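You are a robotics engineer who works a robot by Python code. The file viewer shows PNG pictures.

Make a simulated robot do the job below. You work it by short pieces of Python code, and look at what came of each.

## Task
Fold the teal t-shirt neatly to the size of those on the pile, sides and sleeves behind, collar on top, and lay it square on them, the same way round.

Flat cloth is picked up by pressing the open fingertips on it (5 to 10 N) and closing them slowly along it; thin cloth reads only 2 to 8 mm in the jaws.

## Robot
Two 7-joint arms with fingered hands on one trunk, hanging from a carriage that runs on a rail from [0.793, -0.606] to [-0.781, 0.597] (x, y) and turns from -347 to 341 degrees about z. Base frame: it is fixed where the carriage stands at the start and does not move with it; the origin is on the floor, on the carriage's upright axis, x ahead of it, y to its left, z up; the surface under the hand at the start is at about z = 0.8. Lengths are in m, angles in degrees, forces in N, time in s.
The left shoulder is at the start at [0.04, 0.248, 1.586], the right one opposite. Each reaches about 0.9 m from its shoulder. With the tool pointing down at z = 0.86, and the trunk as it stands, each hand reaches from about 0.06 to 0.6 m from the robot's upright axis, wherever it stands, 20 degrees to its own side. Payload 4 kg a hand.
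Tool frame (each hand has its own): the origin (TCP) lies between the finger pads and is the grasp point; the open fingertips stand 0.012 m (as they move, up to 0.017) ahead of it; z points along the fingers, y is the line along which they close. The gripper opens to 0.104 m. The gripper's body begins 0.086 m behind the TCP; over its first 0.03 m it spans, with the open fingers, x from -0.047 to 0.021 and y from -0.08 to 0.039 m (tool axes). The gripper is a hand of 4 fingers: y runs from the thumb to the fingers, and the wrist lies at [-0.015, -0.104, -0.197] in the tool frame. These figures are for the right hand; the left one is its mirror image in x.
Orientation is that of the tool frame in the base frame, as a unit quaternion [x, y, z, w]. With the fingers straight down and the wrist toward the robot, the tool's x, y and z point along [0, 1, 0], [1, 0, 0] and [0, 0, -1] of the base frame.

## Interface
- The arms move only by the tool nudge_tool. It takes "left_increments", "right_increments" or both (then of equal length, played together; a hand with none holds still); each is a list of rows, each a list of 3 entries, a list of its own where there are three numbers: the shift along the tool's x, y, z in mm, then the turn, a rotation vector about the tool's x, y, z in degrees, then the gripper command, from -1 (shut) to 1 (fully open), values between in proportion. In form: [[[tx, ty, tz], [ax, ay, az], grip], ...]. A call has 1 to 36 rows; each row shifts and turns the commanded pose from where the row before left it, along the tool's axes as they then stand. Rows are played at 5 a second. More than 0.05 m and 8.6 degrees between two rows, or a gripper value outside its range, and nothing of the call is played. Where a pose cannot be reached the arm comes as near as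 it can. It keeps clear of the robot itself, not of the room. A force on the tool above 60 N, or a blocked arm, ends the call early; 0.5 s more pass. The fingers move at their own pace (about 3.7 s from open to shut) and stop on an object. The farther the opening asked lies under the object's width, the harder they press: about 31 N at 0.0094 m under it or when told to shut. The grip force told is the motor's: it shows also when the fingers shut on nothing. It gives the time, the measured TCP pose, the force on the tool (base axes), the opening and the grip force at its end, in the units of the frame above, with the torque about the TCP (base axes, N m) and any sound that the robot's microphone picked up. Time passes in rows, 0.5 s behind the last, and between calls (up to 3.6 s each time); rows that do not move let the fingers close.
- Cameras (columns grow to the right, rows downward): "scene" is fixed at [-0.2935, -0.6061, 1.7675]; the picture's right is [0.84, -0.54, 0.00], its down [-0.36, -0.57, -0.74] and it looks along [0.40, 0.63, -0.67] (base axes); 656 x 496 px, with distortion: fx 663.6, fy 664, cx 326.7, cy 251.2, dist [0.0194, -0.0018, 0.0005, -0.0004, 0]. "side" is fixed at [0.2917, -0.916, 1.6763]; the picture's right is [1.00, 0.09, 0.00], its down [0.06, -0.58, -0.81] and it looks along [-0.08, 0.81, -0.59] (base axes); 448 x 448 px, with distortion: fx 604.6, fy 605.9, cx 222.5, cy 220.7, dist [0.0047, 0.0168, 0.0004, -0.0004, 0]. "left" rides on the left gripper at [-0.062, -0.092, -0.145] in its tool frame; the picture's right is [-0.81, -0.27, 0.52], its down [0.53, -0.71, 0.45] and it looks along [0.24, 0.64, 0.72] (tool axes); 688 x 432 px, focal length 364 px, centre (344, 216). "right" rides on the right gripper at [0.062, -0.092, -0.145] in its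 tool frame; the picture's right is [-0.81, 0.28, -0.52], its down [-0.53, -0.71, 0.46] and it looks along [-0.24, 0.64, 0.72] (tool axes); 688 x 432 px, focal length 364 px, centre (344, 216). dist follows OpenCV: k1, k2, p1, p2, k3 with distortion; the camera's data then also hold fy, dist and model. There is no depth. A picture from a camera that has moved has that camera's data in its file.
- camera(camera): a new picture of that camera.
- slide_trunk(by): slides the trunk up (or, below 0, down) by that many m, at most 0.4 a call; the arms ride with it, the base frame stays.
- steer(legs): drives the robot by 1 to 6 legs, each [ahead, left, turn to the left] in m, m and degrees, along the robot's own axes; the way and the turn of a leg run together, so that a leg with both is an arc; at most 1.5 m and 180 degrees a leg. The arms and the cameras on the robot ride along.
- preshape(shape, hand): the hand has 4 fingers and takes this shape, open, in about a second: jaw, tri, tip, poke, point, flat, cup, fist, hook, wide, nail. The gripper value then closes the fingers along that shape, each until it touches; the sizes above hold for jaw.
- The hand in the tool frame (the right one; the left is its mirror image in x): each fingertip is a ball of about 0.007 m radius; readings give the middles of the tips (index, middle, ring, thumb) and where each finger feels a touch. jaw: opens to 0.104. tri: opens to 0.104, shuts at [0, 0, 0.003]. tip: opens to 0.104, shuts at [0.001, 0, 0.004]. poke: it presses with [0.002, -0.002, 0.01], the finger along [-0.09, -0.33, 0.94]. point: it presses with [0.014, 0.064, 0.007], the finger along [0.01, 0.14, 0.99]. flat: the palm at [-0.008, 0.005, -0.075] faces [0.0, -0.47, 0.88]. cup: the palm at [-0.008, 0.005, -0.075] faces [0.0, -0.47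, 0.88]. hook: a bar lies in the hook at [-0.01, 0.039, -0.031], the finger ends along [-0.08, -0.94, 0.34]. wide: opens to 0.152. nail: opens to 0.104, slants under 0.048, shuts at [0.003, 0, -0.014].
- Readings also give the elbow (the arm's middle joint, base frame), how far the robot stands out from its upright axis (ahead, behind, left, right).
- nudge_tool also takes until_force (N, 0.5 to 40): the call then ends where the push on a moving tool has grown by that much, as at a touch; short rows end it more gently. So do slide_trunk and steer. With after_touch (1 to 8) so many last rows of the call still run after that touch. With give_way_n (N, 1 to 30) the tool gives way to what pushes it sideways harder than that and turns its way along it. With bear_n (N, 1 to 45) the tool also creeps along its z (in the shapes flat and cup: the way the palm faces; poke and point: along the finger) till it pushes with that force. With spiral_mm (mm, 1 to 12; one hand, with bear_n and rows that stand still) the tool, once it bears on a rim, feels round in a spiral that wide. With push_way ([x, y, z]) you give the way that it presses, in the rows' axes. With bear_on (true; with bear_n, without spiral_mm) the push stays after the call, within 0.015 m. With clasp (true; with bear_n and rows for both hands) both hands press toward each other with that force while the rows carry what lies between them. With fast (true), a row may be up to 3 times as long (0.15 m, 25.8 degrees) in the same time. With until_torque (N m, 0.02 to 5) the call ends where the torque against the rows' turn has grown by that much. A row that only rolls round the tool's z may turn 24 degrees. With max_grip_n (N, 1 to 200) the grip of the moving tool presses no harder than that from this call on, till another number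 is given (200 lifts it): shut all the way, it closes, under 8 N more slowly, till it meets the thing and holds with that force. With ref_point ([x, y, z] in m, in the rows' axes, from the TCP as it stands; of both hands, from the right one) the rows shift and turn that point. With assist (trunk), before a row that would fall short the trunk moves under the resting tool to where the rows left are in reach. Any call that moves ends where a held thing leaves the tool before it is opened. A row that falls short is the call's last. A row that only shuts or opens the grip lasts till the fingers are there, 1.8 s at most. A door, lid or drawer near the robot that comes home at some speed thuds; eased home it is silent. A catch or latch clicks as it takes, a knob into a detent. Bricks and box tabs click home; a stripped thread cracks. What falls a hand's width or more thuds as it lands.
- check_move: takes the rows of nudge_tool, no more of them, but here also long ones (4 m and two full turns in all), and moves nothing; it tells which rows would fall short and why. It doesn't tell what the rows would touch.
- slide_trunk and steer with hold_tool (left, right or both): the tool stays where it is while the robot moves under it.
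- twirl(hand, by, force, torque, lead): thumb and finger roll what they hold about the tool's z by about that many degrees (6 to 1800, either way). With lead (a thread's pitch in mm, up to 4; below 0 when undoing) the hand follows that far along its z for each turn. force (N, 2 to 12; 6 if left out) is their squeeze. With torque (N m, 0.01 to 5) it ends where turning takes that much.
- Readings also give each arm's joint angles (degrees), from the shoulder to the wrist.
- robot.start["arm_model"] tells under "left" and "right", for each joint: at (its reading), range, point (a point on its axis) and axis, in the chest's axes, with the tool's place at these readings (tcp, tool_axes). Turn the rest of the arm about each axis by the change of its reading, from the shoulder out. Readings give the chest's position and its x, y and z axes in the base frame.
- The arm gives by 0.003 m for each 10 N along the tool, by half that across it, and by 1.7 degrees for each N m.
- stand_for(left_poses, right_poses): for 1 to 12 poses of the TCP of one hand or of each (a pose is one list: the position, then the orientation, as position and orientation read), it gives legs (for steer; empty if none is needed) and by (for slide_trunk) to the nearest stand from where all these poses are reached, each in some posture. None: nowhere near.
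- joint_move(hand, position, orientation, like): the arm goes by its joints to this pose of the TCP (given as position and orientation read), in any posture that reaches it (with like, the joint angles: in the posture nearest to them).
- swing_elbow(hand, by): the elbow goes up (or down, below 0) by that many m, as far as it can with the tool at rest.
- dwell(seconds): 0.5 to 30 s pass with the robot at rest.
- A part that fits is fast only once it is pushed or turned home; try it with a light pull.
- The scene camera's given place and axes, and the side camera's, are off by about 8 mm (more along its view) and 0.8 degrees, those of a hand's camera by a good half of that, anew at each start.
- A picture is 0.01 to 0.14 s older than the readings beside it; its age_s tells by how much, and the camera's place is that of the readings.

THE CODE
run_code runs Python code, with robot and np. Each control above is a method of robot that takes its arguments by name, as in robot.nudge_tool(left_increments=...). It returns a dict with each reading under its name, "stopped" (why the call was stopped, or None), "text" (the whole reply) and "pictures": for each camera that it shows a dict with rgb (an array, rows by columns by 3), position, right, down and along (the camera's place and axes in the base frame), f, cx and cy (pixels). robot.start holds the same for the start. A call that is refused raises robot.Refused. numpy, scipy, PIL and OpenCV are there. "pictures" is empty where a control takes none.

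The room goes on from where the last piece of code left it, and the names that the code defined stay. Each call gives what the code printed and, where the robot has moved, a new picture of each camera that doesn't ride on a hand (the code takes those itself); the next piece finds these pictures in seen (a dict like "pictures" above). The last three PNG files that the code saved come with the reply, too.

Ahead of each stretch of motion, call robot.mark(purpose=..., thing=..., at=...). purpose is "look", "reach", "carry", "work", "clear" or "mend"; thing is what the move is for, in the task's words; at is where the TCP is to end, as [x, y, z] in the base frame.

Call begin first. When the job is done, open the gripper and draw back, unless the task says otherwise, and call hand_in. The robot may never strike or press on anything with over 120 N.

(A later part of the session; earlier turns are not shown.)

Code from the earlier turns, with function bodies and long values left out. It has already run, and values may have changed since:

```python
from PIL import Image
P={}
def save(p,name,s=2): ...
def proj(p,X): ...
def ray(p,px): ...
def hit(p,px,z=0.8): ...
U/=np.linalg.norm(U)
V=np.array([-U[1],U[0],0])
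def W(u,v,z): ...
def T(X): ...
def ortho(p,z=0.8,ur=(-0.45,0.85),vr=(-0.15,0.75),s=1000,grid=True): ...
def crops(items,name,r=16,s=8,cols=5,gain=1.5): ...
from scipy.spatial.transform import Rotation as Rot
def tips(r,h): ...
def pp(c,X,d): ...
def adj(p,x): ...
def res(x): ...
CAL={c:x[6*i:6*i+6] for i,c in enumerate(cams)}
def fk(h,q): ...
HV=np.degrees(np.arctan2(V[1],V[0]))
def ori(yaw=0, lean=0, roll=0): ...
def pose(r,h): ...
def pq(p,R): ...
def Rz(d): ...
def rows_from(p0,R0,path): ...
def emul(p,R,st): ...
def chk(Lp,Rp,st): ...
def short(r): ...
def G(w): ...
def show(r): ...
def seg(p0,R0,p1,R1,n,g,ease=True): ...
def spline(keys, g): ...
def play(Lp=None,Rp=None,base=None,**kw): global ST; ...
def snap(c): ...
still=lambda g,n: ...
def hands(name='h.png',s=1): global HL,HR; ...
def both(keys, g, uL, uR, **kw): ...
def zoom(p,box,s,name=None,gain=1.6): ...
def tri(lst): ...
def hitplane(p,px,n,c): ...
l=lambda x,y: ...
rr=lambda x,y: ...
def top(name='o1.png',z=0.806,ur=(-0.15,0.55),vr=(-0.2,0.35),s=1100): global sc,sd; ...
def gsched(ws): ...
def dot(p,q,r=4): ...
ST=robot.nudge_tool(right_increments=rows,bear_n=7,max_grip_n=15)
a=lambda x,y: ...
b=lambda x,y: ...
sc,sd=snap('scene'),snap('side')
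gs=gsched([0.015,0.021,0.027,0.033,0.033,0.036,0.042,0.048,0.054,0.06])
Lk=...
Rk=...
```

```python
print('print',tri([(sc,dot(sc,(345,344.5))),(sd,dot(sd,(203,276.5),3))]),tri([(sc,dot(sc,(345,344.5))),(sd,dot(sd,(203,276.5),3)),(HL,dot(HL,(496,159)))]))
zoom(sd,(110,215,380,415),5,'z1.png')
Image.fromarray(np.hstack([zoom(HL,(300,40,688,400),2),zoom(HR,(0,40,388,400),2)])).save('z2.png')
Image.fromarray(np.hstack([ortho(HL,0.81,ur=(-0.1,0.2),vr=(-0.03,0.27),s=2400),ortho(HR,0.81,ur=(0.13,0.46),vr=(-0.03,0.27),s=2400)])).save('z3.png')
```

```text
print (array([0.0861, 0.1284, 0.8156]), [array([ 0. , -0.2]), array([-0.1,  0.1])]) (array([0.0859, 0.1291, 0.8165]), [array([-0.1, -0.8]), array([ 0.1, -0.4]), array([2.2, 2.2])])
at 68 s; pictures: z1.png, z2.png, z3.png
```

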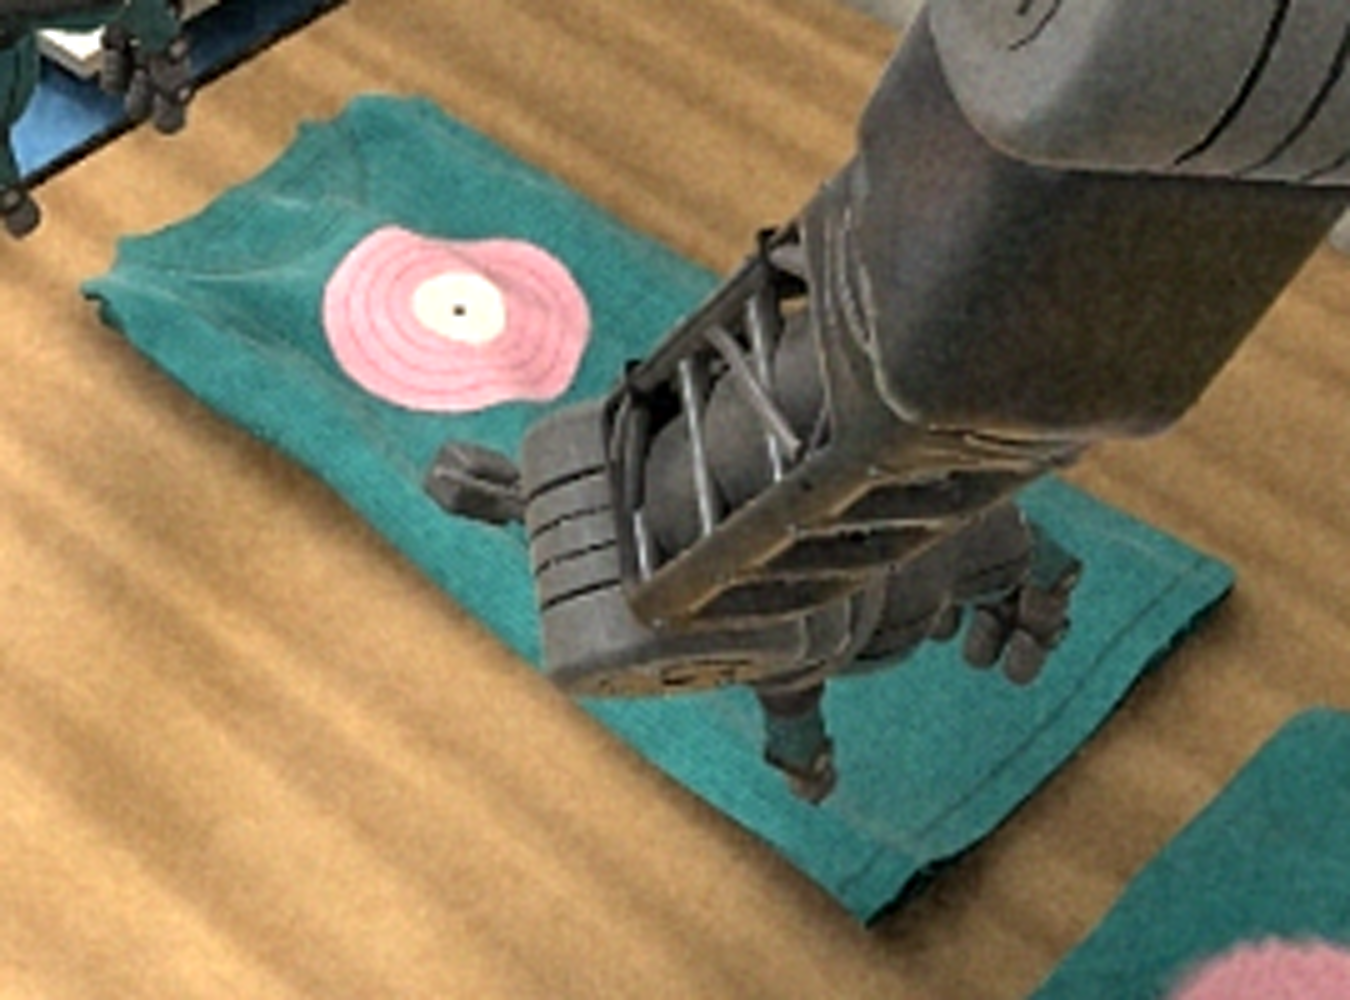

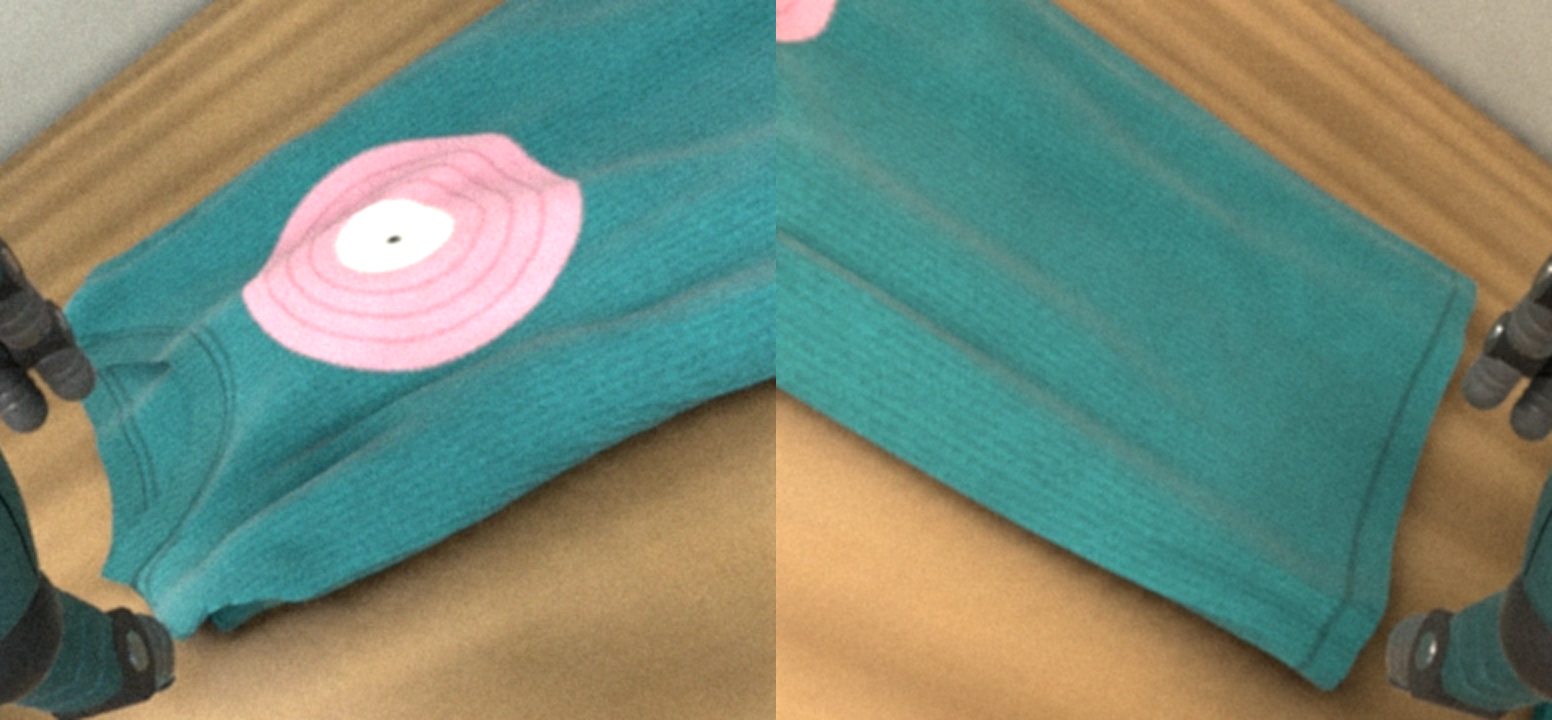

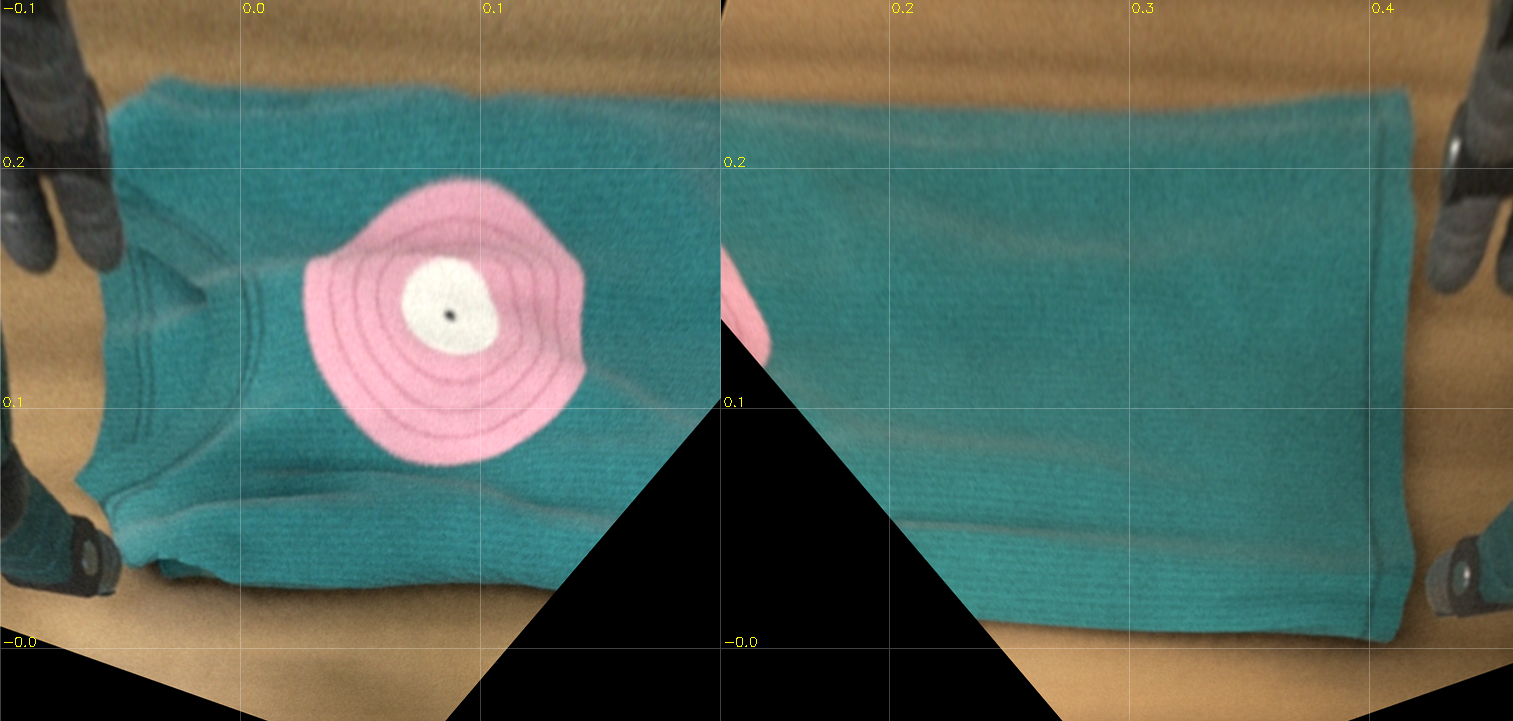

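```python
A=(0.33,HV+50,1.586); B=(0.583,HV,1.586)
UM=0.184; RO=6
def chk2(Lp,Rp):
    kw={}
    for h,pa in(('left',Lp),('right',Rp)):
        kw[h+'_increments']=rows_from(*pose(ST,h),[emul(p,R,st)+(0,) for p,R,st in pa])
    return robot.check_move(**kw)
way=[(0.215,1.125,0),(0.215,1.08,0),(0.15,1.05,-5),(0.08,0.99,-10),(0.02,0.93,-15),(-0.045,0.885,-22),(-0.075,0.92,-20),(-0.07,1.0,-10)]
Lp=[(W(UM,0.043,z),ori(90,0,RO),A) for z in(0.92,0.82,0.95,1.08)]+[(W(0.583-0.0775,v,z),ori(0,l,RO),B) for v,z,l in way]
Rp=[(W(UM,0.198,z),ori(90,0,-RO),A) for z in(0.92,0.82,0.95,1.08)]+[(W(0.583+0.0775,v,z),ori(0,l,-RO),B) for v,z,l in way]
print(short(chk2(Lp,Rp)))
for (p,R,_),cx in((Lp[1],-0.062),(Rp[1],0.062)): print(T(p+R@np.array([cx,-0.092,-0.145])))
```

```text
every row is in reach
[0.276  0.0895 0.9707]
[0.276  0.1515 0.9707]
at 68 s; pictures: scene, side
```

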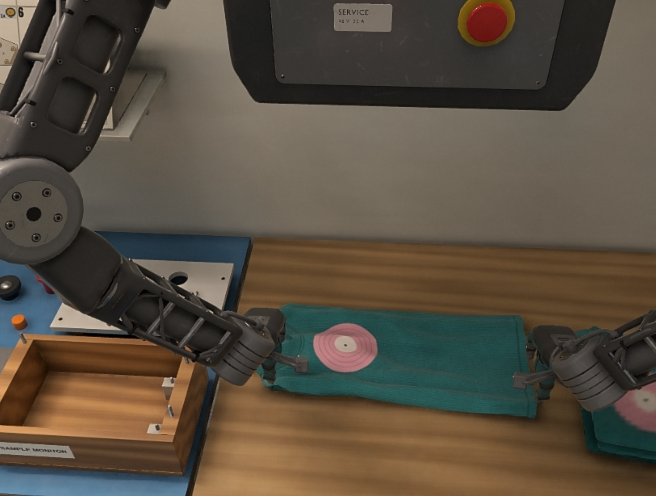

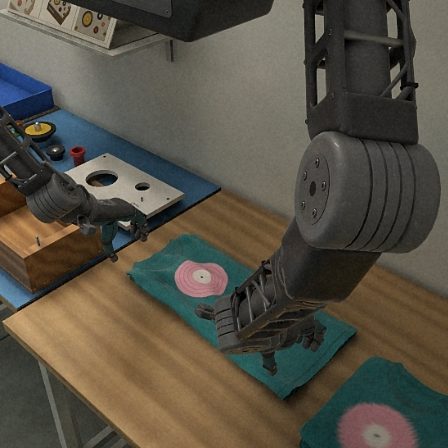

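```python
PILE1=HR
def leg(u,hd):
    x,y,h0=ST['robot x, y, heading']; u0=T([x,y,0])[0]; th=np.radians(hd-h0)
    d=(Rz(-h0)@(U*(u-u0)))[:2]
    M=np.eye(2) if abs(th)<1e-3 else np.array([[np.sin(th),-(1-np.cos(th))],[1-np.cos(th),np.sin(th)]])/th
    al=np.linalg.solve(M,d); return [float(al[0]),float(al[1]),float(hd-h0)]
robot.mark(purpose='reach',thing='teal t-shirt, both edges at mid-length',at=list(W(UM,0.198,0.82)))
g=G(0.068)
pl,Rl=emul(W(UM,0.043,0.90),ori(90,0,RO),A); pr,Rr=emul(W(UM,0.198,0.90),ori(90,0,-RO),A)
Lp=seg(*pose(ST,'left'),pl,Rl,11,g); Rp=seg(*pose(ST,'right'),pr,Rr,11,g)
print(T(pl),T(pr),leg(*A[:2]))
r=robot.check_move(left_increments=rows_from(*pose(ST,'left'),Lp),right_increments=rows_from(*pose(ST,'right'),Rp)); print(short(r))
if 'every row' in r['text']:
    play(Lp,Rp)
    ST=robot.steer(legs=[leg(*A[:2])]); show(ST)
    hands()
    Image.fromarray(np.hstack([ortho(c,0.81,ur=(-0.1,0.3),vr=(-0.05,0.3),s=1900) for c in (HL,HR)])).save('z3.png')
```

```text
[0.0974 0.1403 0.9003] [0.2167 0.2393 0.9003] [-0.0752245295277439, -0.16283628341033132, 50.40950889116384]
every row is in reach
t 70.7 stopped None robot [0.1235, -0.0959, 52.2] chest [0.1253, -0.0954, 1.5859]
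left uvz [0.0982 0.1403 0.8993] tz [ 0.08  0.06 -0.99] ty [-0.64  0.77 -0.01] F [-0.3  0.1  0.2] open 0.0676 grip 0.0 elbow [-0.1  -0.12  1.3 ] [-33.3, 5.6, -44.9, 84.6, -65.2, -63.3, 117.3]
right uvz [0.2168 0.2383 0.9001] tz [-0.08 -0.07 -0.99] ty [-0.64  0.77 -0.  ] F [0.1 0.6 0. ] open 0.0663 grip 0.1 elbow [0.57 0.06 1.31] [3.2, 35.1, -72.7, 90.4, -12.6, -25.2, 51.3]
{"left joints allow a turn about the tool's z of": [170.0, -30.0], "right joints allow a turn about the tool's z of": [100.0, -300.0]}
t 73.4 stopped None robot [0.2617, -0.1977, 102.5] chest [0.2623, -0.2002, 1.5858]
left uvz [0.1843 0.0433 0.8995] tz [ 0.    0.1  -0.99] ty [-1.    0.01 -0.  ] F [-0.5 -0.3  0.2] open 0.0676 grip 0.0 elbow [ 0.26 -0.28  1.3 ] [-33.3, 5.6, -44.9, 84.7, -65.2, -63.2, 117.3]
right uvz [0.1843 0.1969 0.8998] tz [ 0.   -0.11 -0.99] ty [-1.  0. -0.] F [-0.5  0.4  0.4] open 0.0663 grip 0.3 elbow [0.54 0.36 1.3 ] [3.1, 35.0, -72.6, 90.3, -12.7, -25.1, 51.4]
at 73 s; pictures: scene, side, h.png, z3.png
```

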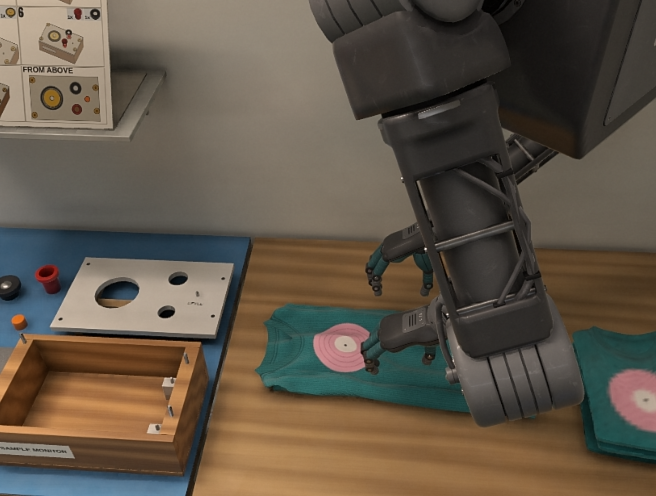

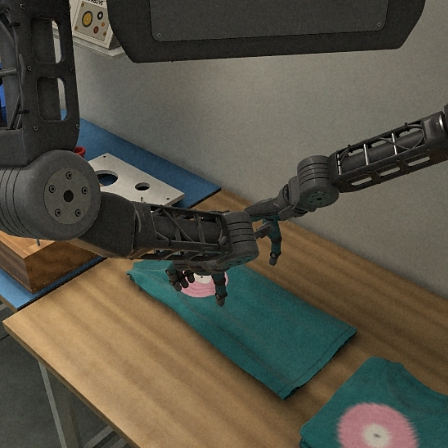

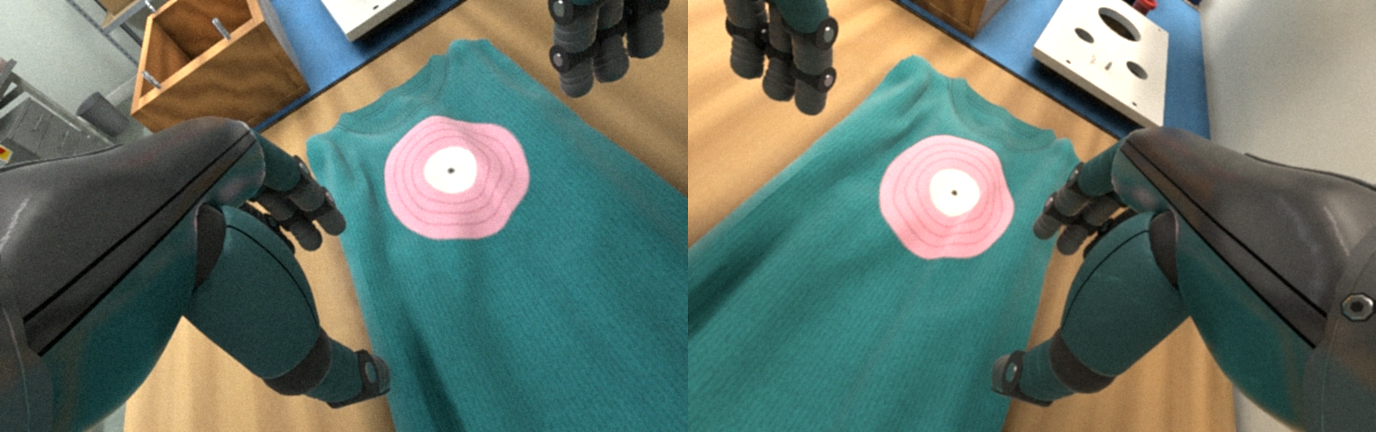

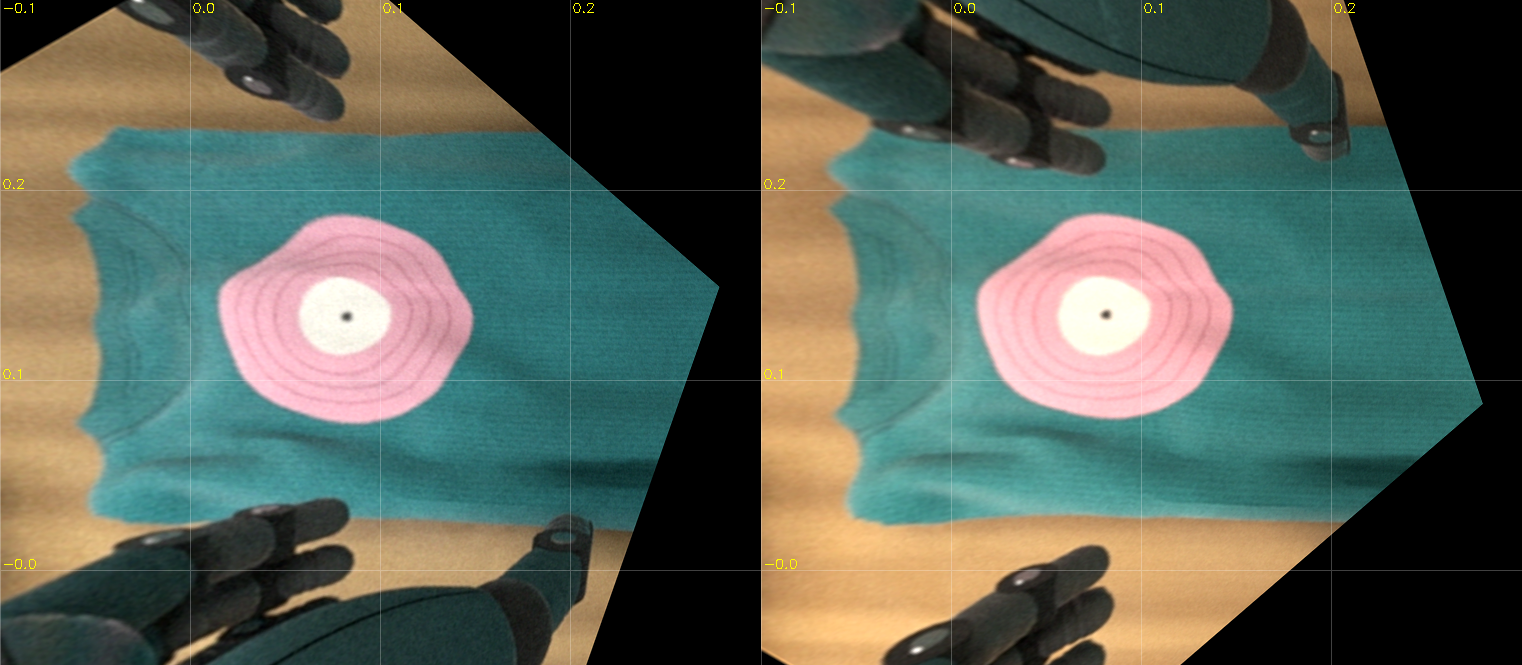

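```python
print(ST['stands out'])
r0=adj(P['right'],CAL['right']); l0=adj(P['left'],CAL['left'])
for q in((337,185),(420,97),(507,3)): print('line',T(hit(r0,q,0.0)),hitplane(r0,q,V,0.45))
for q in((525,3),(531,30)): print('lineL',T(hit(l0,q,0.0)),hitplane(l0,q,V,0.45))
sc,sd=snap('scene'),snap('side')
def tochest(p,R,st):
    u,hd,cz=st; M=Rz(-hd); return M@(p-W(u,0,cz)),M@R
def jac(h,q):
    p,R,_=fk(h,q); J=np.zeros((6,7))
    for i in range(7):
        q2=np.array(q,float); q2[i]+=0.01; p2,R2,_=fk(h,q2)
        J[:3,i]=(p2-p)/np.radians(0.01); J[3:,i]=Rot.from_matrix(R2@R.T).as_rotvec()/np.radians(0.01)
    return p,R,J
def track(h,q,path,st):
    q=np.array(q,float); out=[]
    for p1,R1 in path:
        p1,R1=tochest(p1,R1,st)
        for k in range(6):
            p,R,J=jac(h,q); e=np.r_[p1-p,Rot.from_matrix(R1@R.T).as_rotvec()]
            q=q+np.degrees(J.T@np.linalg.solve(J@J.T+1e-5*np.eye(6),e))*(0.5 if k<2 else 1)
        el=fk(h,q)[2][3]; out.append((q.copy(),T(Rz(st[1])@el+W(st[0],0,st[2]))))
    return out
S1=(0.158,52.2,1.586)
def line(p0,R0,p1,R1,n=8): return [(p,R) for p,R,_ in seg(p0,R0,p1,R1,n,0,False)]
print(track('right',[-24.1,24.1,-34.2,72.4,-63.4,-21.5,98.5],line(W(.396,.208,.811),ori(),W(.4,.0645,.998),ori()),S1)[-1],'seen [-57.0, 51.0, -36.6, 118.7, -62.5, -45.9, 102.1] [0.65 -0.13 1.45]')
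print(track('right',[-35.0,28.4,-46.5,70.9,-89.7,-35.5,130.5],line(W(.387,.036,.812),ori(),W(.396,.177,.965),ori()),S1)[-1],'seen [-39.4, 46.0, -36.3, 113.2, -40.7, -41.8, 84.1] [0.63 -0.09 1.39]')
print(track('right',[-48.2,36.3,-43.5,88.4,-95.2,-45.8,131.1],line(W(.396,.02,.9),ori(0,-8),pr,Rr),S1)[-1],'seen [3.2, 35.1, -72.7, 90.4, -12.6, -25.2, 51.3] [0.57 0.06 1.31]')
A=(0.33,102.5,1.586)
o=track('right',ST['right_joint angles'],line(W(UM,.197,.9),ori(90,0,-RO),W(UM,.2,.82),ori(90,0,-RO),3)+line(W(UM,.2,.82),ori(90,0,-RO),W(UM,.2,1.12),ori(90,0,-RO),10),A)
for q,e in o: print(q.round(0),e.round(3))
```

```text
[0.32, 0.2, 0.33, 0.49]
line [1.5082 0.5198 0.    ] [1.3417 0.45   0.1739]
line [2.6021 0.991  0.    ] [1.3286 0.45   0.6723]
line [6.1329 2.5306 0.    ] [1.3136 0.45   0.98  ]
lineL [1.944  0.5566 0.    ] [1.3646 0.45   0.4124]
lineL [1.745  0.5145 0.    ] [1.3877 0.45   0.2864]
(array([-62.1105,  45.4779, -29.2817, 118.6366, -63.6272, -40.2357,  97.8114]), array([ 0.6259, -0.1614,  1.4508])) seen [-57.0, 51.0, -36.6, 118.7, -62.5, -45.9, 102.1] [0.65 -0.13 1.45]
(array([-38.9659,  46.3402, -36.855 , 112.9733, -41.51  , -41.4881,  85.1136]), array([ 0.6276, -0.0935,  1.386 ])) seen [-39.4, 46.0, -36.3, 113.2, -40.7, -41.8, 84.1] [0.63 -0.09 1.39]
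(array([  3.2235,  34.936 , -72.5177,  90.3569, -12.6007, -25.227 ,  50.9758]), array([0.5685, 0.0621, 1.3042])) seen [3.2, 35.1, -72.7, 90.4, -12.6, -25.2, 51.3] [0.57 0.06 1.31]
[  3.  32. -72.  83. -15. -21.  52.] [0.536 0.341 1.295]
[  2.  28. -70.  76. -18. -17.  53.] [0.526 0.325 1.286]
[  1.  24. -67.  67. -22. -12.  54.] [0.513 0.306 1.278]
[  2.  29. -70.  77. -18. -17.  53.] [0.527 0.329 1.288]
[  3.  33. -72.  85. -15. -22.  52.] [0.538 0.347 1.298]
[  4.  36. -73.  93. -12. -26.  51.] [0.547 0.363 1.309]
[  5.  40. -74. 100. -10. -31.  50.] [0.554 0.376 1.319]
[  6.  43. -74. 106.  -7. -34.  50.] [0.561 0.388 1.329]
[  6.  45. -74. 112.  -5. -38.  49.] [0.566 0.399 1.338]
[  7.  47. -74. 118.  -3. -42.  48.] [0.57  0.408 1.348]
[  8.  49. -74. 124.  -1. -46.  47.] [0.574 0.417 1.356]
[  9.  51. -73. 129.   1. -49.  47.] [0.575 0.425 1.364]
[ 11.  53. -73. 134.   3. -53.  46.] [0.576 0.432 1.372]
at 73 s; pictures: none, as the robot has not moved
```

```python
robot.mark(purpose='reach',thing='teal t-shirt, both edges at mid-length (elbow clear of the wall)',at=list(W(UM,0.2,0.82)))
ST=robot.swing_elbow(hand='right',by=-0.014); show(ST); print(ST['stands out'])
A=(0.33,102.5,1.586)
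o=track('right',ST['right_joint angles'],line(W(UM,.197,.9),ori(90,0,-RO),W(UM,.2,.82),ori(90,0,-RO),2)+line(W(UM,.2,.82),ori(90,0,-RO),W(UM,.2,1.12),ori(90,0,-RO),5),A)
for q,e in o: print(q.round(0),e.round(3))
Lp=[(W(UM,0.047,z),ori(90,0,RO),A) for z in(0.82,0.95,1.08)]+[(W(0.583-0.0775,v,z),ori(0,l,RO),B) for v,z,l in way]
Rp=[(W(UM,0.202,z),ori(90,0,-RO),A) for z in(0.82,0.95,1.08)]+[(W(0.583+0.0775,v,z),ori(0,l,-RO),B) for v,z,l in way]
print(short(chk2(Lp,Rp)))
```

```text
t 74.5 stopped None robot [0.2619, -0.1978, 102.6] chest [0.2624, -0.2002, 1.5865]
left uvz [0.1846 0.0439 0.8993] tz [ 0.    0.1  -0.99] ty [-1.    0.01 -0.  ] F [-0.5 -0.2  0.2] open 0.0676 grip 0.1 elbow [ 0.26 -0.28  1.3 ] [-33.2, 5.6, -44.9, 84.5, -65.2, -63.1, 117.3]
right uvz [0.1844 0.1974 0.8998] tz [ 0.   -0.11 -0.99] ty [-1.  0. -0.] F [-0.7  0.5  0.2] open 0.0663 grip 0.0 elbow [0.57 0.31 1.3 ] [-7.1, 31.0, -58.1, 90.2, -2.7, -23.8, 30.1]
[0.32, 0.2, 0.33, 0.48]
[ -6.  26. -58.  80.  -4. -18.  30.] [0.549 0.299 1.284]
[ -4.  21. -58.  67.  -6. -11.  30.] [0.523 0.283 1.274]
[ -6.  29. -58.  85.  -3. -21.  30.] [0.559 0.308 1.29 ]
[ -8.  35. -58. 100.  -1. -30.  30.] [0.582 0.329 1.306]
[ -8.  40. -57. 112.   1. -38.  31.] [0.598 0.346 1.322]
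[ -8.  44. -56. 124.   3. -46.  31.] [0.608 0.362 1.335]
[ -7.  47. -55. 134.   6. -54.  31.] [0.611 0.376 1.346]
every row is in reach
at 74 s; pictures: scene, side
```

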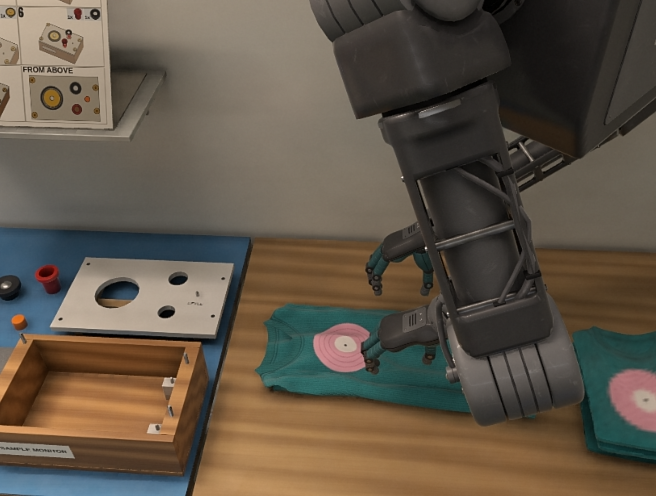

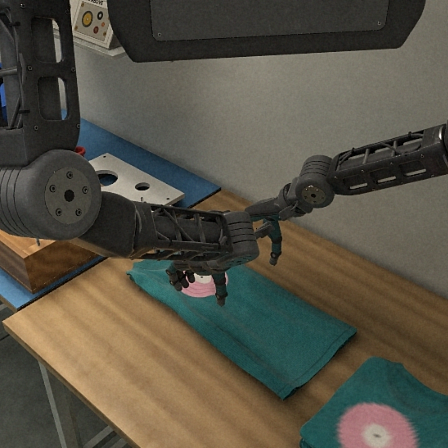

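```python
def nullsw(h,q,st,n,sgn):
    q=np.array(q,float); p0,R0_,_=fk(h,q); out=[]; prev=None
    for i in range(n):
        p,R,J=jac(h,q); nv=np.linalg.svd(J)[2][-1]
        if prev is None: nv=nv*np.sign(nv[2])*sgn
        elif nv@prev<0: nv=-nv
        prev=nv; q=q+nv*5
        for k in range(2):
            p,R,J=jac(h,q); e=np.r_[p0-p,Rot.from_matrix(R0_@R.T).as_rotvec()]
            q=q+np.degrees(J.T@np.linalg.solve(J@J.T+1e-6*np.eye(6),e))
        out.append(q.copy())
    return out
el=lambda h,q,st:T(Rz(st[1])@fk(h,q)[2][3]+W(st[0],0,st[2]))
print(ST['right_elbow'],el('right',ST['right_joint angles'],A))
for q in nullsw('right',ST['right_joint angles'],A,14,1)[1::2]:
    o=track('right',q,line(W(UM,.197,.9),ori(90,0,-RO),W(UM,.2,1.12),ori(90,0,-RO),5),A)
    print(q.round(0),el('right',q,A),'top',o[-1][0].round(0),o[-1][1].round(3))
```

```text
[0.642, -0.0949, 1.295] [0.5679 0.3134 1.2947]
[-10.  29. -54.  90.   1. -24.  23.] [0.5736 0.2981 1.2921] top [-13.  44. -49. 134.   7. -55.  25.] [0.621 0.35  1.337]
[-13.  27. -49.  90.   4. -24.  15.] [0.5782 0.2822 1.2899] top [-18.  40. -43. 134.   8. -55.  19.] [0.63  0.323 1.33 ]
[-16.  25. -45.  90.   8. -24.   8.] [0.5817 0.2655 1.2881] top [-23.  36. -38. 134.   8. -56.  13.] [0.637 0.293 1.323]
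[-18.  22. -41.  90.  11. -25.   0.] [0.584  0.248  1.2866] top [-27.  31. -34. 134.   9. -57.   6.] [0.64  0.26  1.319]
[-21.  20. -37.  90.  15. -26.  -7.] [0.585  0.2297 1.2856] top [-31.  26. -30. 134.  10. -58.  -1.] [0.641 0.227 1.316]
[-23.  17. -32.  90.  18. -27. -15.] [0.5844 0.2104 1.2851] top [-34.  20. -27. 134.  10. -59.  -7.] [0.639 0.193 1.315]
[-25.  13. -28.  90.  21. -28. -23.] [0.582  0.1902 1.2851] top [-37.  14. -24. 134.  11. -60. -14.] [0.633 0.159 1.316]
at 74 s; pictures: none, as the robot has not moved
```

```python
ST=robot.swing_elbow(hand='right',by=-0.008); show(ST)
if T(ST['right_elbow'])[1]<0.29:
    UM=0.185; g=G(0.068)
    play(seg(*pose(ST,'left'),W(UM,0.049,0.827),ori(90,0,RO),6,g),seg(*pose(ST,'right'),W(UM,0.205,0.827),ori(90,0,-RO),6,g))
    ST=robot.nudge_tool(left_increments=still(g,9),right_increments=still(g,9),bear_n=8,max_grip_n=16); show(ST)
    hands()
    Image.fromarray(np.hstack([ortho(c,0.81,ur=(0.0,0.3),vr=(-0.03,0.28),s=2200) for c in (HL,HR)])).save('z3.png')
```

```text
t 75.4 stopped None robot [0.2619, -0.1978, 102.6] chest [0.2623, -0.2003, 1.5858]
left uvz [0.1846 0.0438 0.8993] tz [ 0.    0.1  -0.99] ty [-1.    0.01 -0.  ] F [-0.7 -0.1  0.1] open 0.0676 grip 0.0 elbow [ 0.26 -0.28  1.3 ] [-33.3, 5.6, -44.9, 84.7, -65.2, -63.2, 117.2]
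right uvz [0.1843 0.197  0.8999] tz [ 0.   -0.11 -0.99] ty [-1.  0. -0.] F [-0.8  0.3  0.2] open 0.0663 grip 0.0 elbow [0.58 0.29 1.29] [-12.0, 28.0, -51.0, 90.4, 3.1, -23.9, 18.2]
t 77.1 stopped None robot [0.2619, -0.1978, 102.6] chest [0.2623, -0.2003, 1.5858]
left uvz [0.1854 0.0487 0.8272] tz [ 0.    0.1  -0.99] ty [-1. -0. -0.] F [-0.5  0.1  0.1] open 0.0676 grip 0.0 elbow [ 0.24 -0.22  1.28] [-24.4, -0.1, -45.0, 62.5, -69.1, -58.0, 129.7]
right uvz [0.1853 0.2055 0.8269] tz [-0.   -0.1  -0.99] ty [-1.  0.  0.] F [-0.7  0.4  0.3] open 0.0663 grip 0.1 elbow [0.53 0.28 1.27] [-6.7, 21.0, -53.1, 69.8, 3.5, -11.9, 16.7]
{"left joints allow a turn about the tool's z of": [360.0, -20.0], "right joints allow a turn about the tool's z of": [30.0, -140.0]}
t 79.6 stopped None robot [0.2619, -0.1978, 102.6] chest [0.2623, -0.2003, 1.5858]
left uvz [0.1852 0.0505 0.8152] tz [-0.    0.1  -0.99] ty [-1. -0.  0.] F [-0.1 -1.3  7.7] open 0.0679 grip 0.2 elbow [ 0.24 -0.21  1.28] [-22.3, -1.5, -45.2, 57.6, -70.2, -57.4, 132.4]
right uvz [0.1844 0.204  0.8137] tz [-0.   -0.1  -0.99] ty [-1.  0.  0.] F [0.6 1.2 7.5] open 0.0691 grip 0.0 elbow [0.52 0.27 1.27] [-5.7, 19.1, -53.3, 65.3, 3.4, -9.5, 16.4]
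{'left_mean force': [-0.54, -0.2, 3.44], 'right_mean force': [0.4, 0.55, 3.75], "left joints allow a turn about the tool's z of": [160.0, -20.0], "right joints allow a turn about the tool's z of": [30.0, -110.0]}
at 80 s; pictures: scene, side, h.png, z3.png
```

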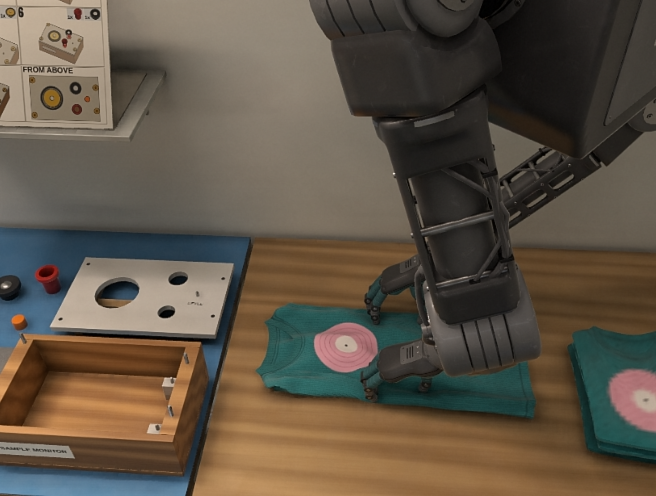

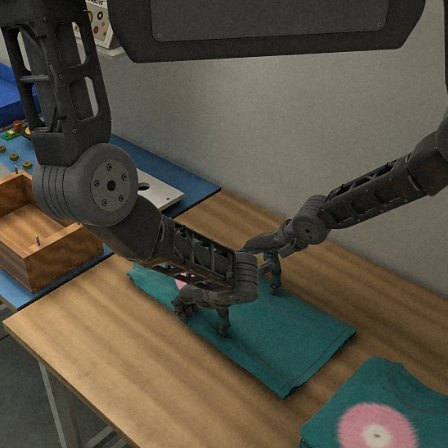

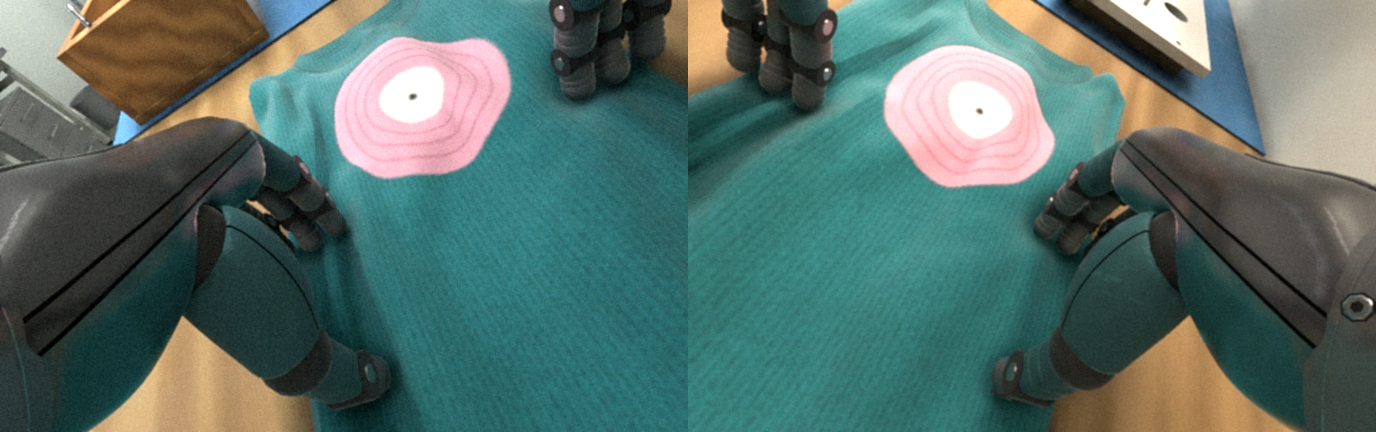

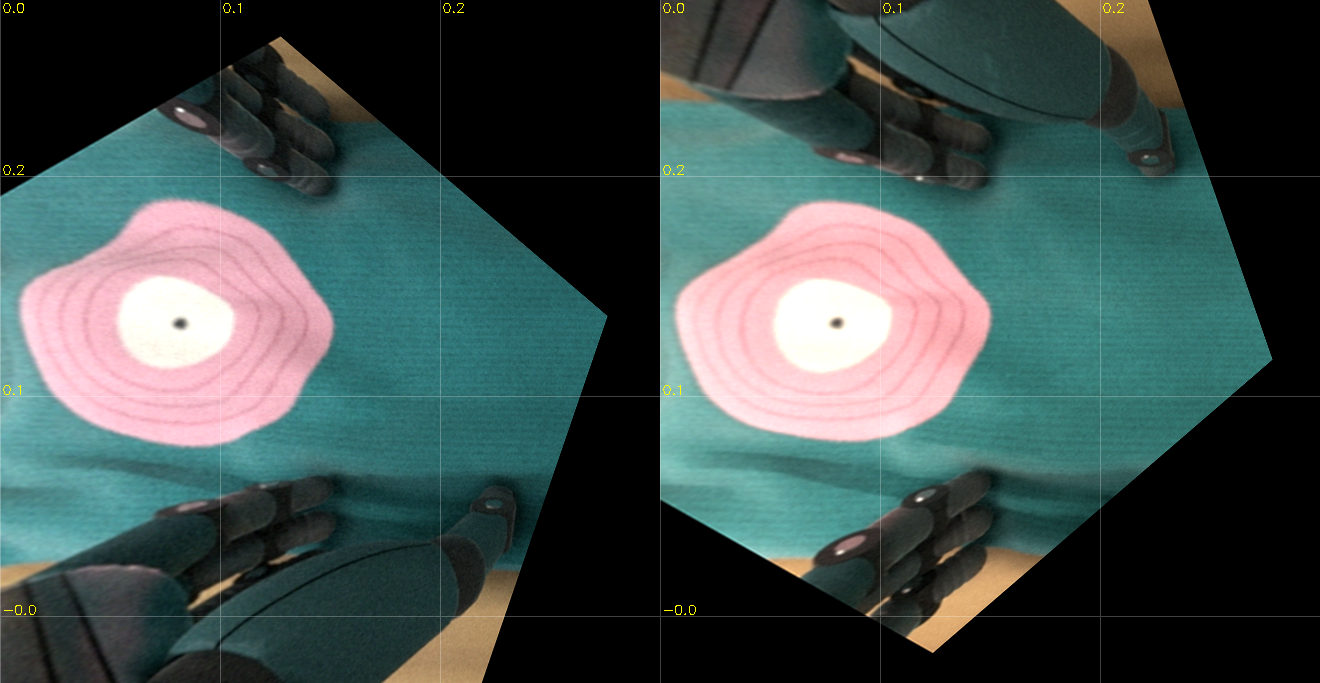

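```python
rows=still(g,1)+[[[0,0,0],[0,0,0],G(w)] for w in np.arange(0.062,0.013,-0.006)]+still(-1,3)
ST=robot.nudge_tool(left_increments=rows,right_increments=rows,bear_n=8,max_grip_n=16); show(ST); print(ST['left_fingertips'],ST['right_fingertips'])
hands(); sc,sd=snap('scene'),snap('side')
zoom(sc,(240,250,600,440),3.6,'z1.png'); zoom(sd,(100,200,400,420),4,'z2.png');
```

```text
t 88.2 stopped None robot [0.2619, -0.1978, 102.6] chest [0.262, -0.2, 1.5858]
left uvz [0.1829 0.0518 0.8144] tz [-0.    0.1  -0.99] ty [-1. -0.  0.] F [-1.7 -0.4  8.8] open 0.0121 grip 15.6 elbow [ 0.24 -0.21  1.28] [-22.0, -1.6, -45.2, 57.2, -70.2, -57.2, 132.6]
right uvz [0.1817 0.2036 0.8129] tz [-0.01 -0.1  -0.99] ty [-1.    0.    0.01] F [-1.  -0.   7.5] open 0.0115 grip 15.8 elbow [0.52 0.27 1.27] [-5.4, 18.8, -53.5, 64.7, 3.5, -8.9, 16.4]
{'left_mean force': [-1.18, 0.35, 7.74], 'right_mean force': [-0.68, 1.04, 7.64], "left joints allow a turn about the tool's z of": [160.0, -20.0], "right joints allow a turn about the tool's z of": [30.0, -100.0]}
[[-0.0055, 0.0115, 0.0029], [0.0111, 0.0125, 0.0027], [0.0283, 0.0088, 0.0008], [-0.0008, -0.0069, 0.0011]] [[0.0059, 0.0134, 0.0033], [-0.0106, 0.0123, 0.0027], [-0.0285, 0.0087, -0.0004], [0.0006, -0.0072, 0.0017]]
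at 88 s; pictures: scene, side, h.png, z1.png, z2.png
```

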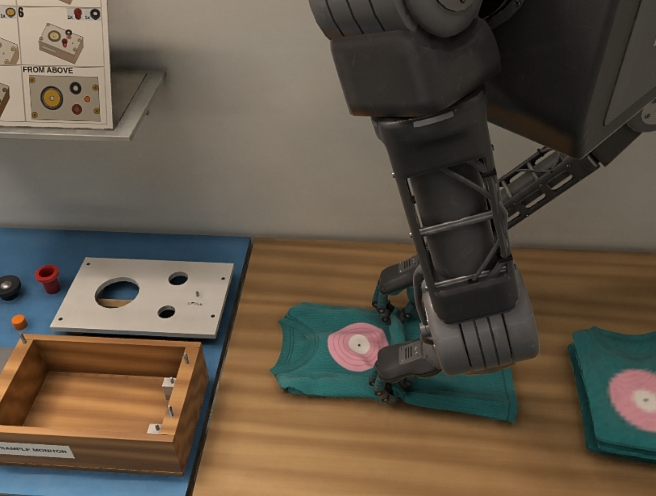

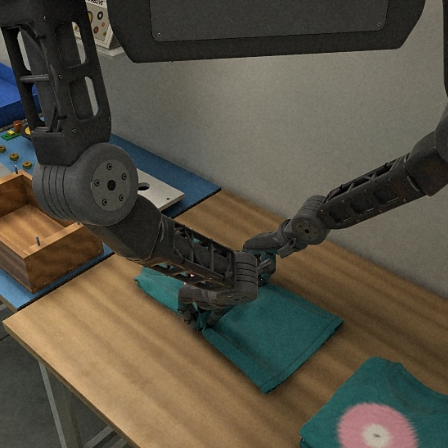

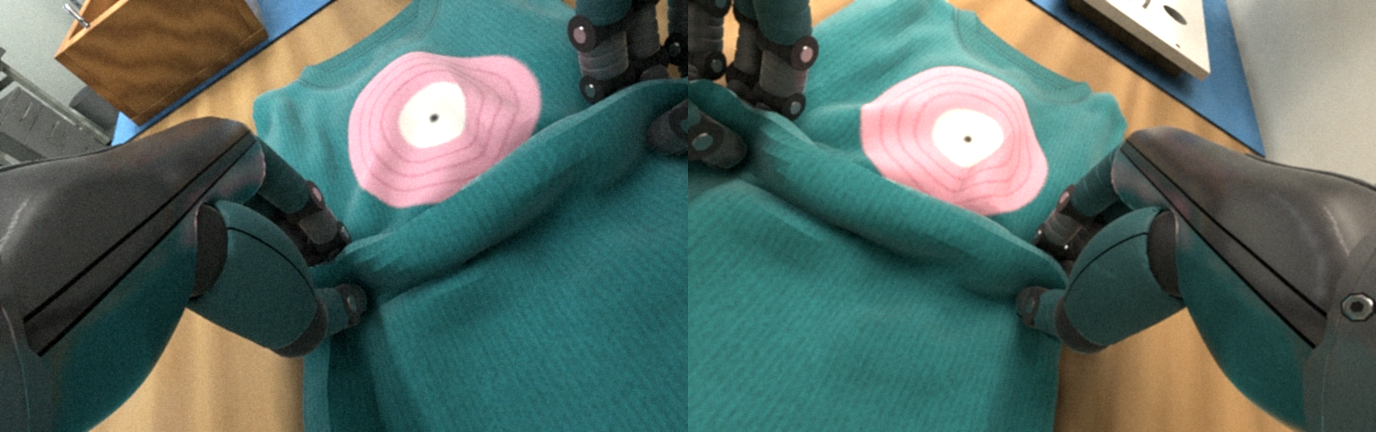

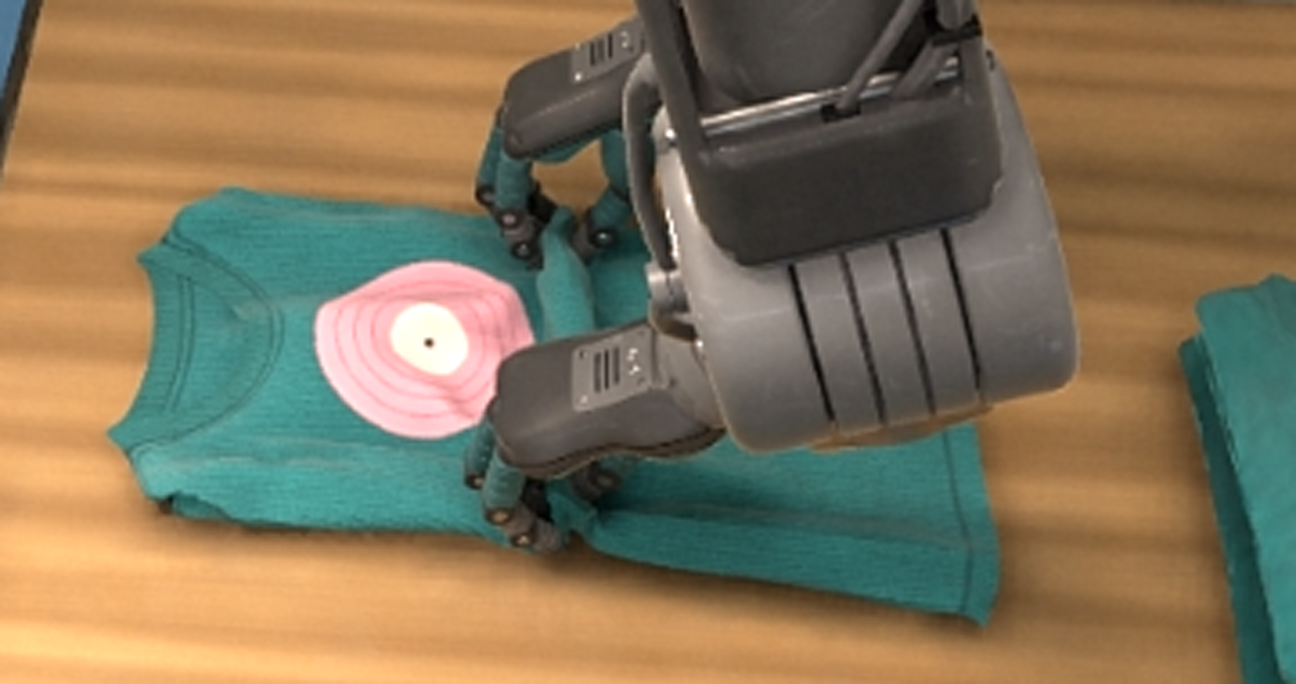

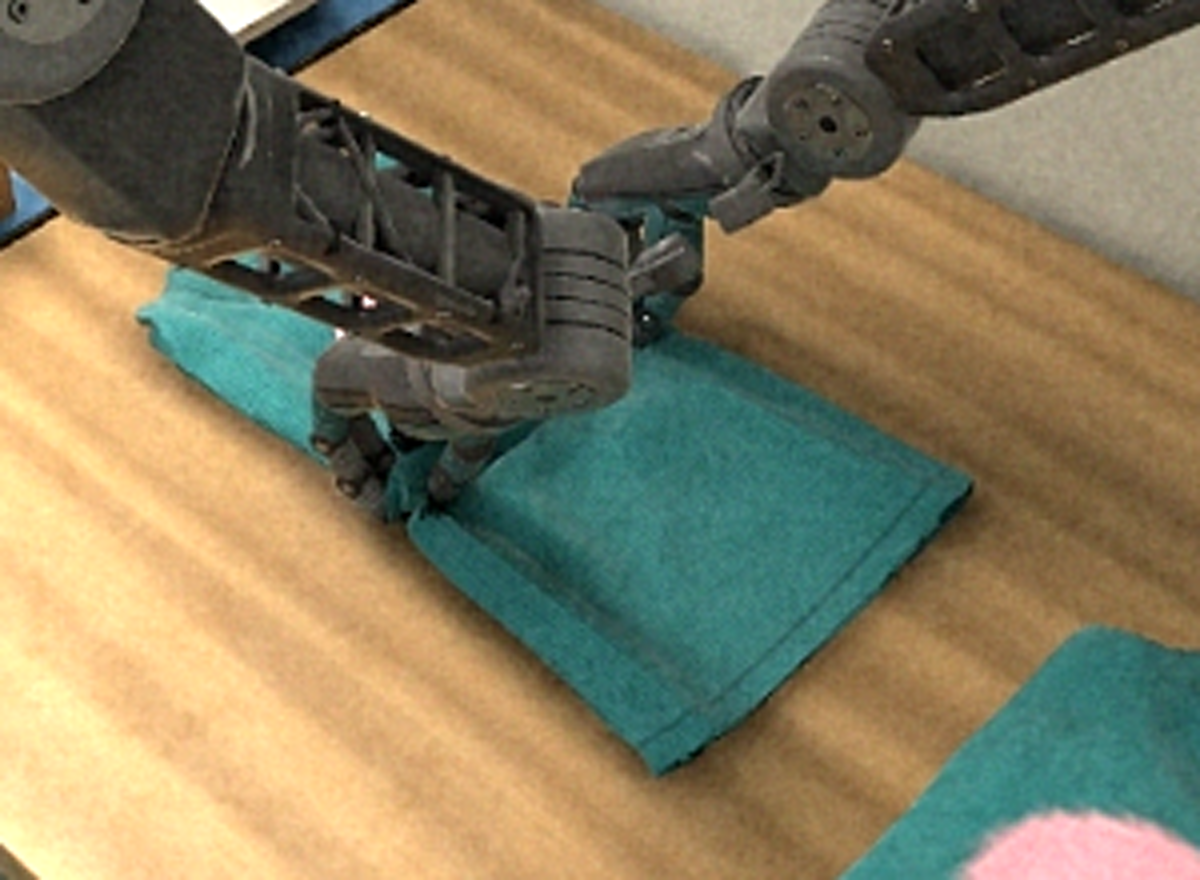

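```python
A=(T(ST['chest position'])[0],102.6,1.586)
robot.mark(purpose='work',thing='teal t-shirt: fold in half, hem behind',at=list(W(0.183,0.204,1.07)))
Lp=spline([(0,*pose(ST,'left')),(4,W(0.183,0.050,0.84),ori(90,0,RO)),(12,W(0.183,0.048,0.96),ori(90,0,RO)),(20,W(0.183,0.047,1.07),ori(90,0,RO))],-1)
Rp=spline([(0,*pose(ST,'right')),(4,W(0.183,0.204,0.84),ori(90,0,-RO)),(12,W(0.183,0.203,0.96),ori(90,0,-RO)),(20,W(0.183,0.202,1.07),ori(90,0,-RO))],-1)
o=track('right',ST['right_joint angles'],[(p,R) for p,R,_ in Rp],A); print(o[-1])
if max(e[1] for q,e in o)<0.335:
    play(Lp,Rp); print(ST['left_fingertips'],ST['right_fingertips'])
    hands(); sc,sd=snap('scene'),snap('side')
    zoom(sc,(300,180,540,420),4,'z1.png'); zoom(sd,(120,120,340,380),4,'z2.png');
```

```text
(array([-16.4644,  39.859 , -46.55  , 125.5508,   5.8969, -47.6938,  20.9072]), array([0.6229, 0.327 , 1.3274]))
t 93.0 stopped None robot [0.2619, -0.1978, 102.6] chest [0.2623, -0.2004, 1.5853]
left uvz [0.1838 0.0441 1.067 ] tz [ 0.01  0.11 -0.99] ty [-1.    0.   -0.01] F [-0.2  0.3 -0.6] open 0.0112 grip 16.3 elbow [ 0.25 -0.34  1.33] [-41.0, 15.2, -53.4, 119.5, -61.8, -81.8, 101.0]
right uvz [0.185  0.2018 1.0664] tz [ 0.01 -0.1  -0.99] ty [-1.   -0.01 -0.01] F [-0.6  0.3 -0.1] open 0.0109 grip 16.1 elbow [0.62 0.33 1.33] [-16.2, 39.8, -46.9, 125.1, 6.0, -47.9, 20.7]
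{"left joints allow a turn about the tool's z of": [360.0, -40.0], "right joints allow a turn about the tool's z of": [60.0, -270.0]}
[[-0.0055, 0.0115, 0.0029], [0.0097, 0.0109, 0.003], [0.0279, 0.0079, 0.0017], [-0.0024, -0.0071, 0.0014]] [[0.0059, 0.0134, 0.0033], [-0.0096, 0.0116, 0.0031], [-0.0285, 0.0087, -0.0004], [0.0006, -0.0072, 0.0017]]
at 95 s; pictures: scene, side, h.png, z1.png, z2.png
```

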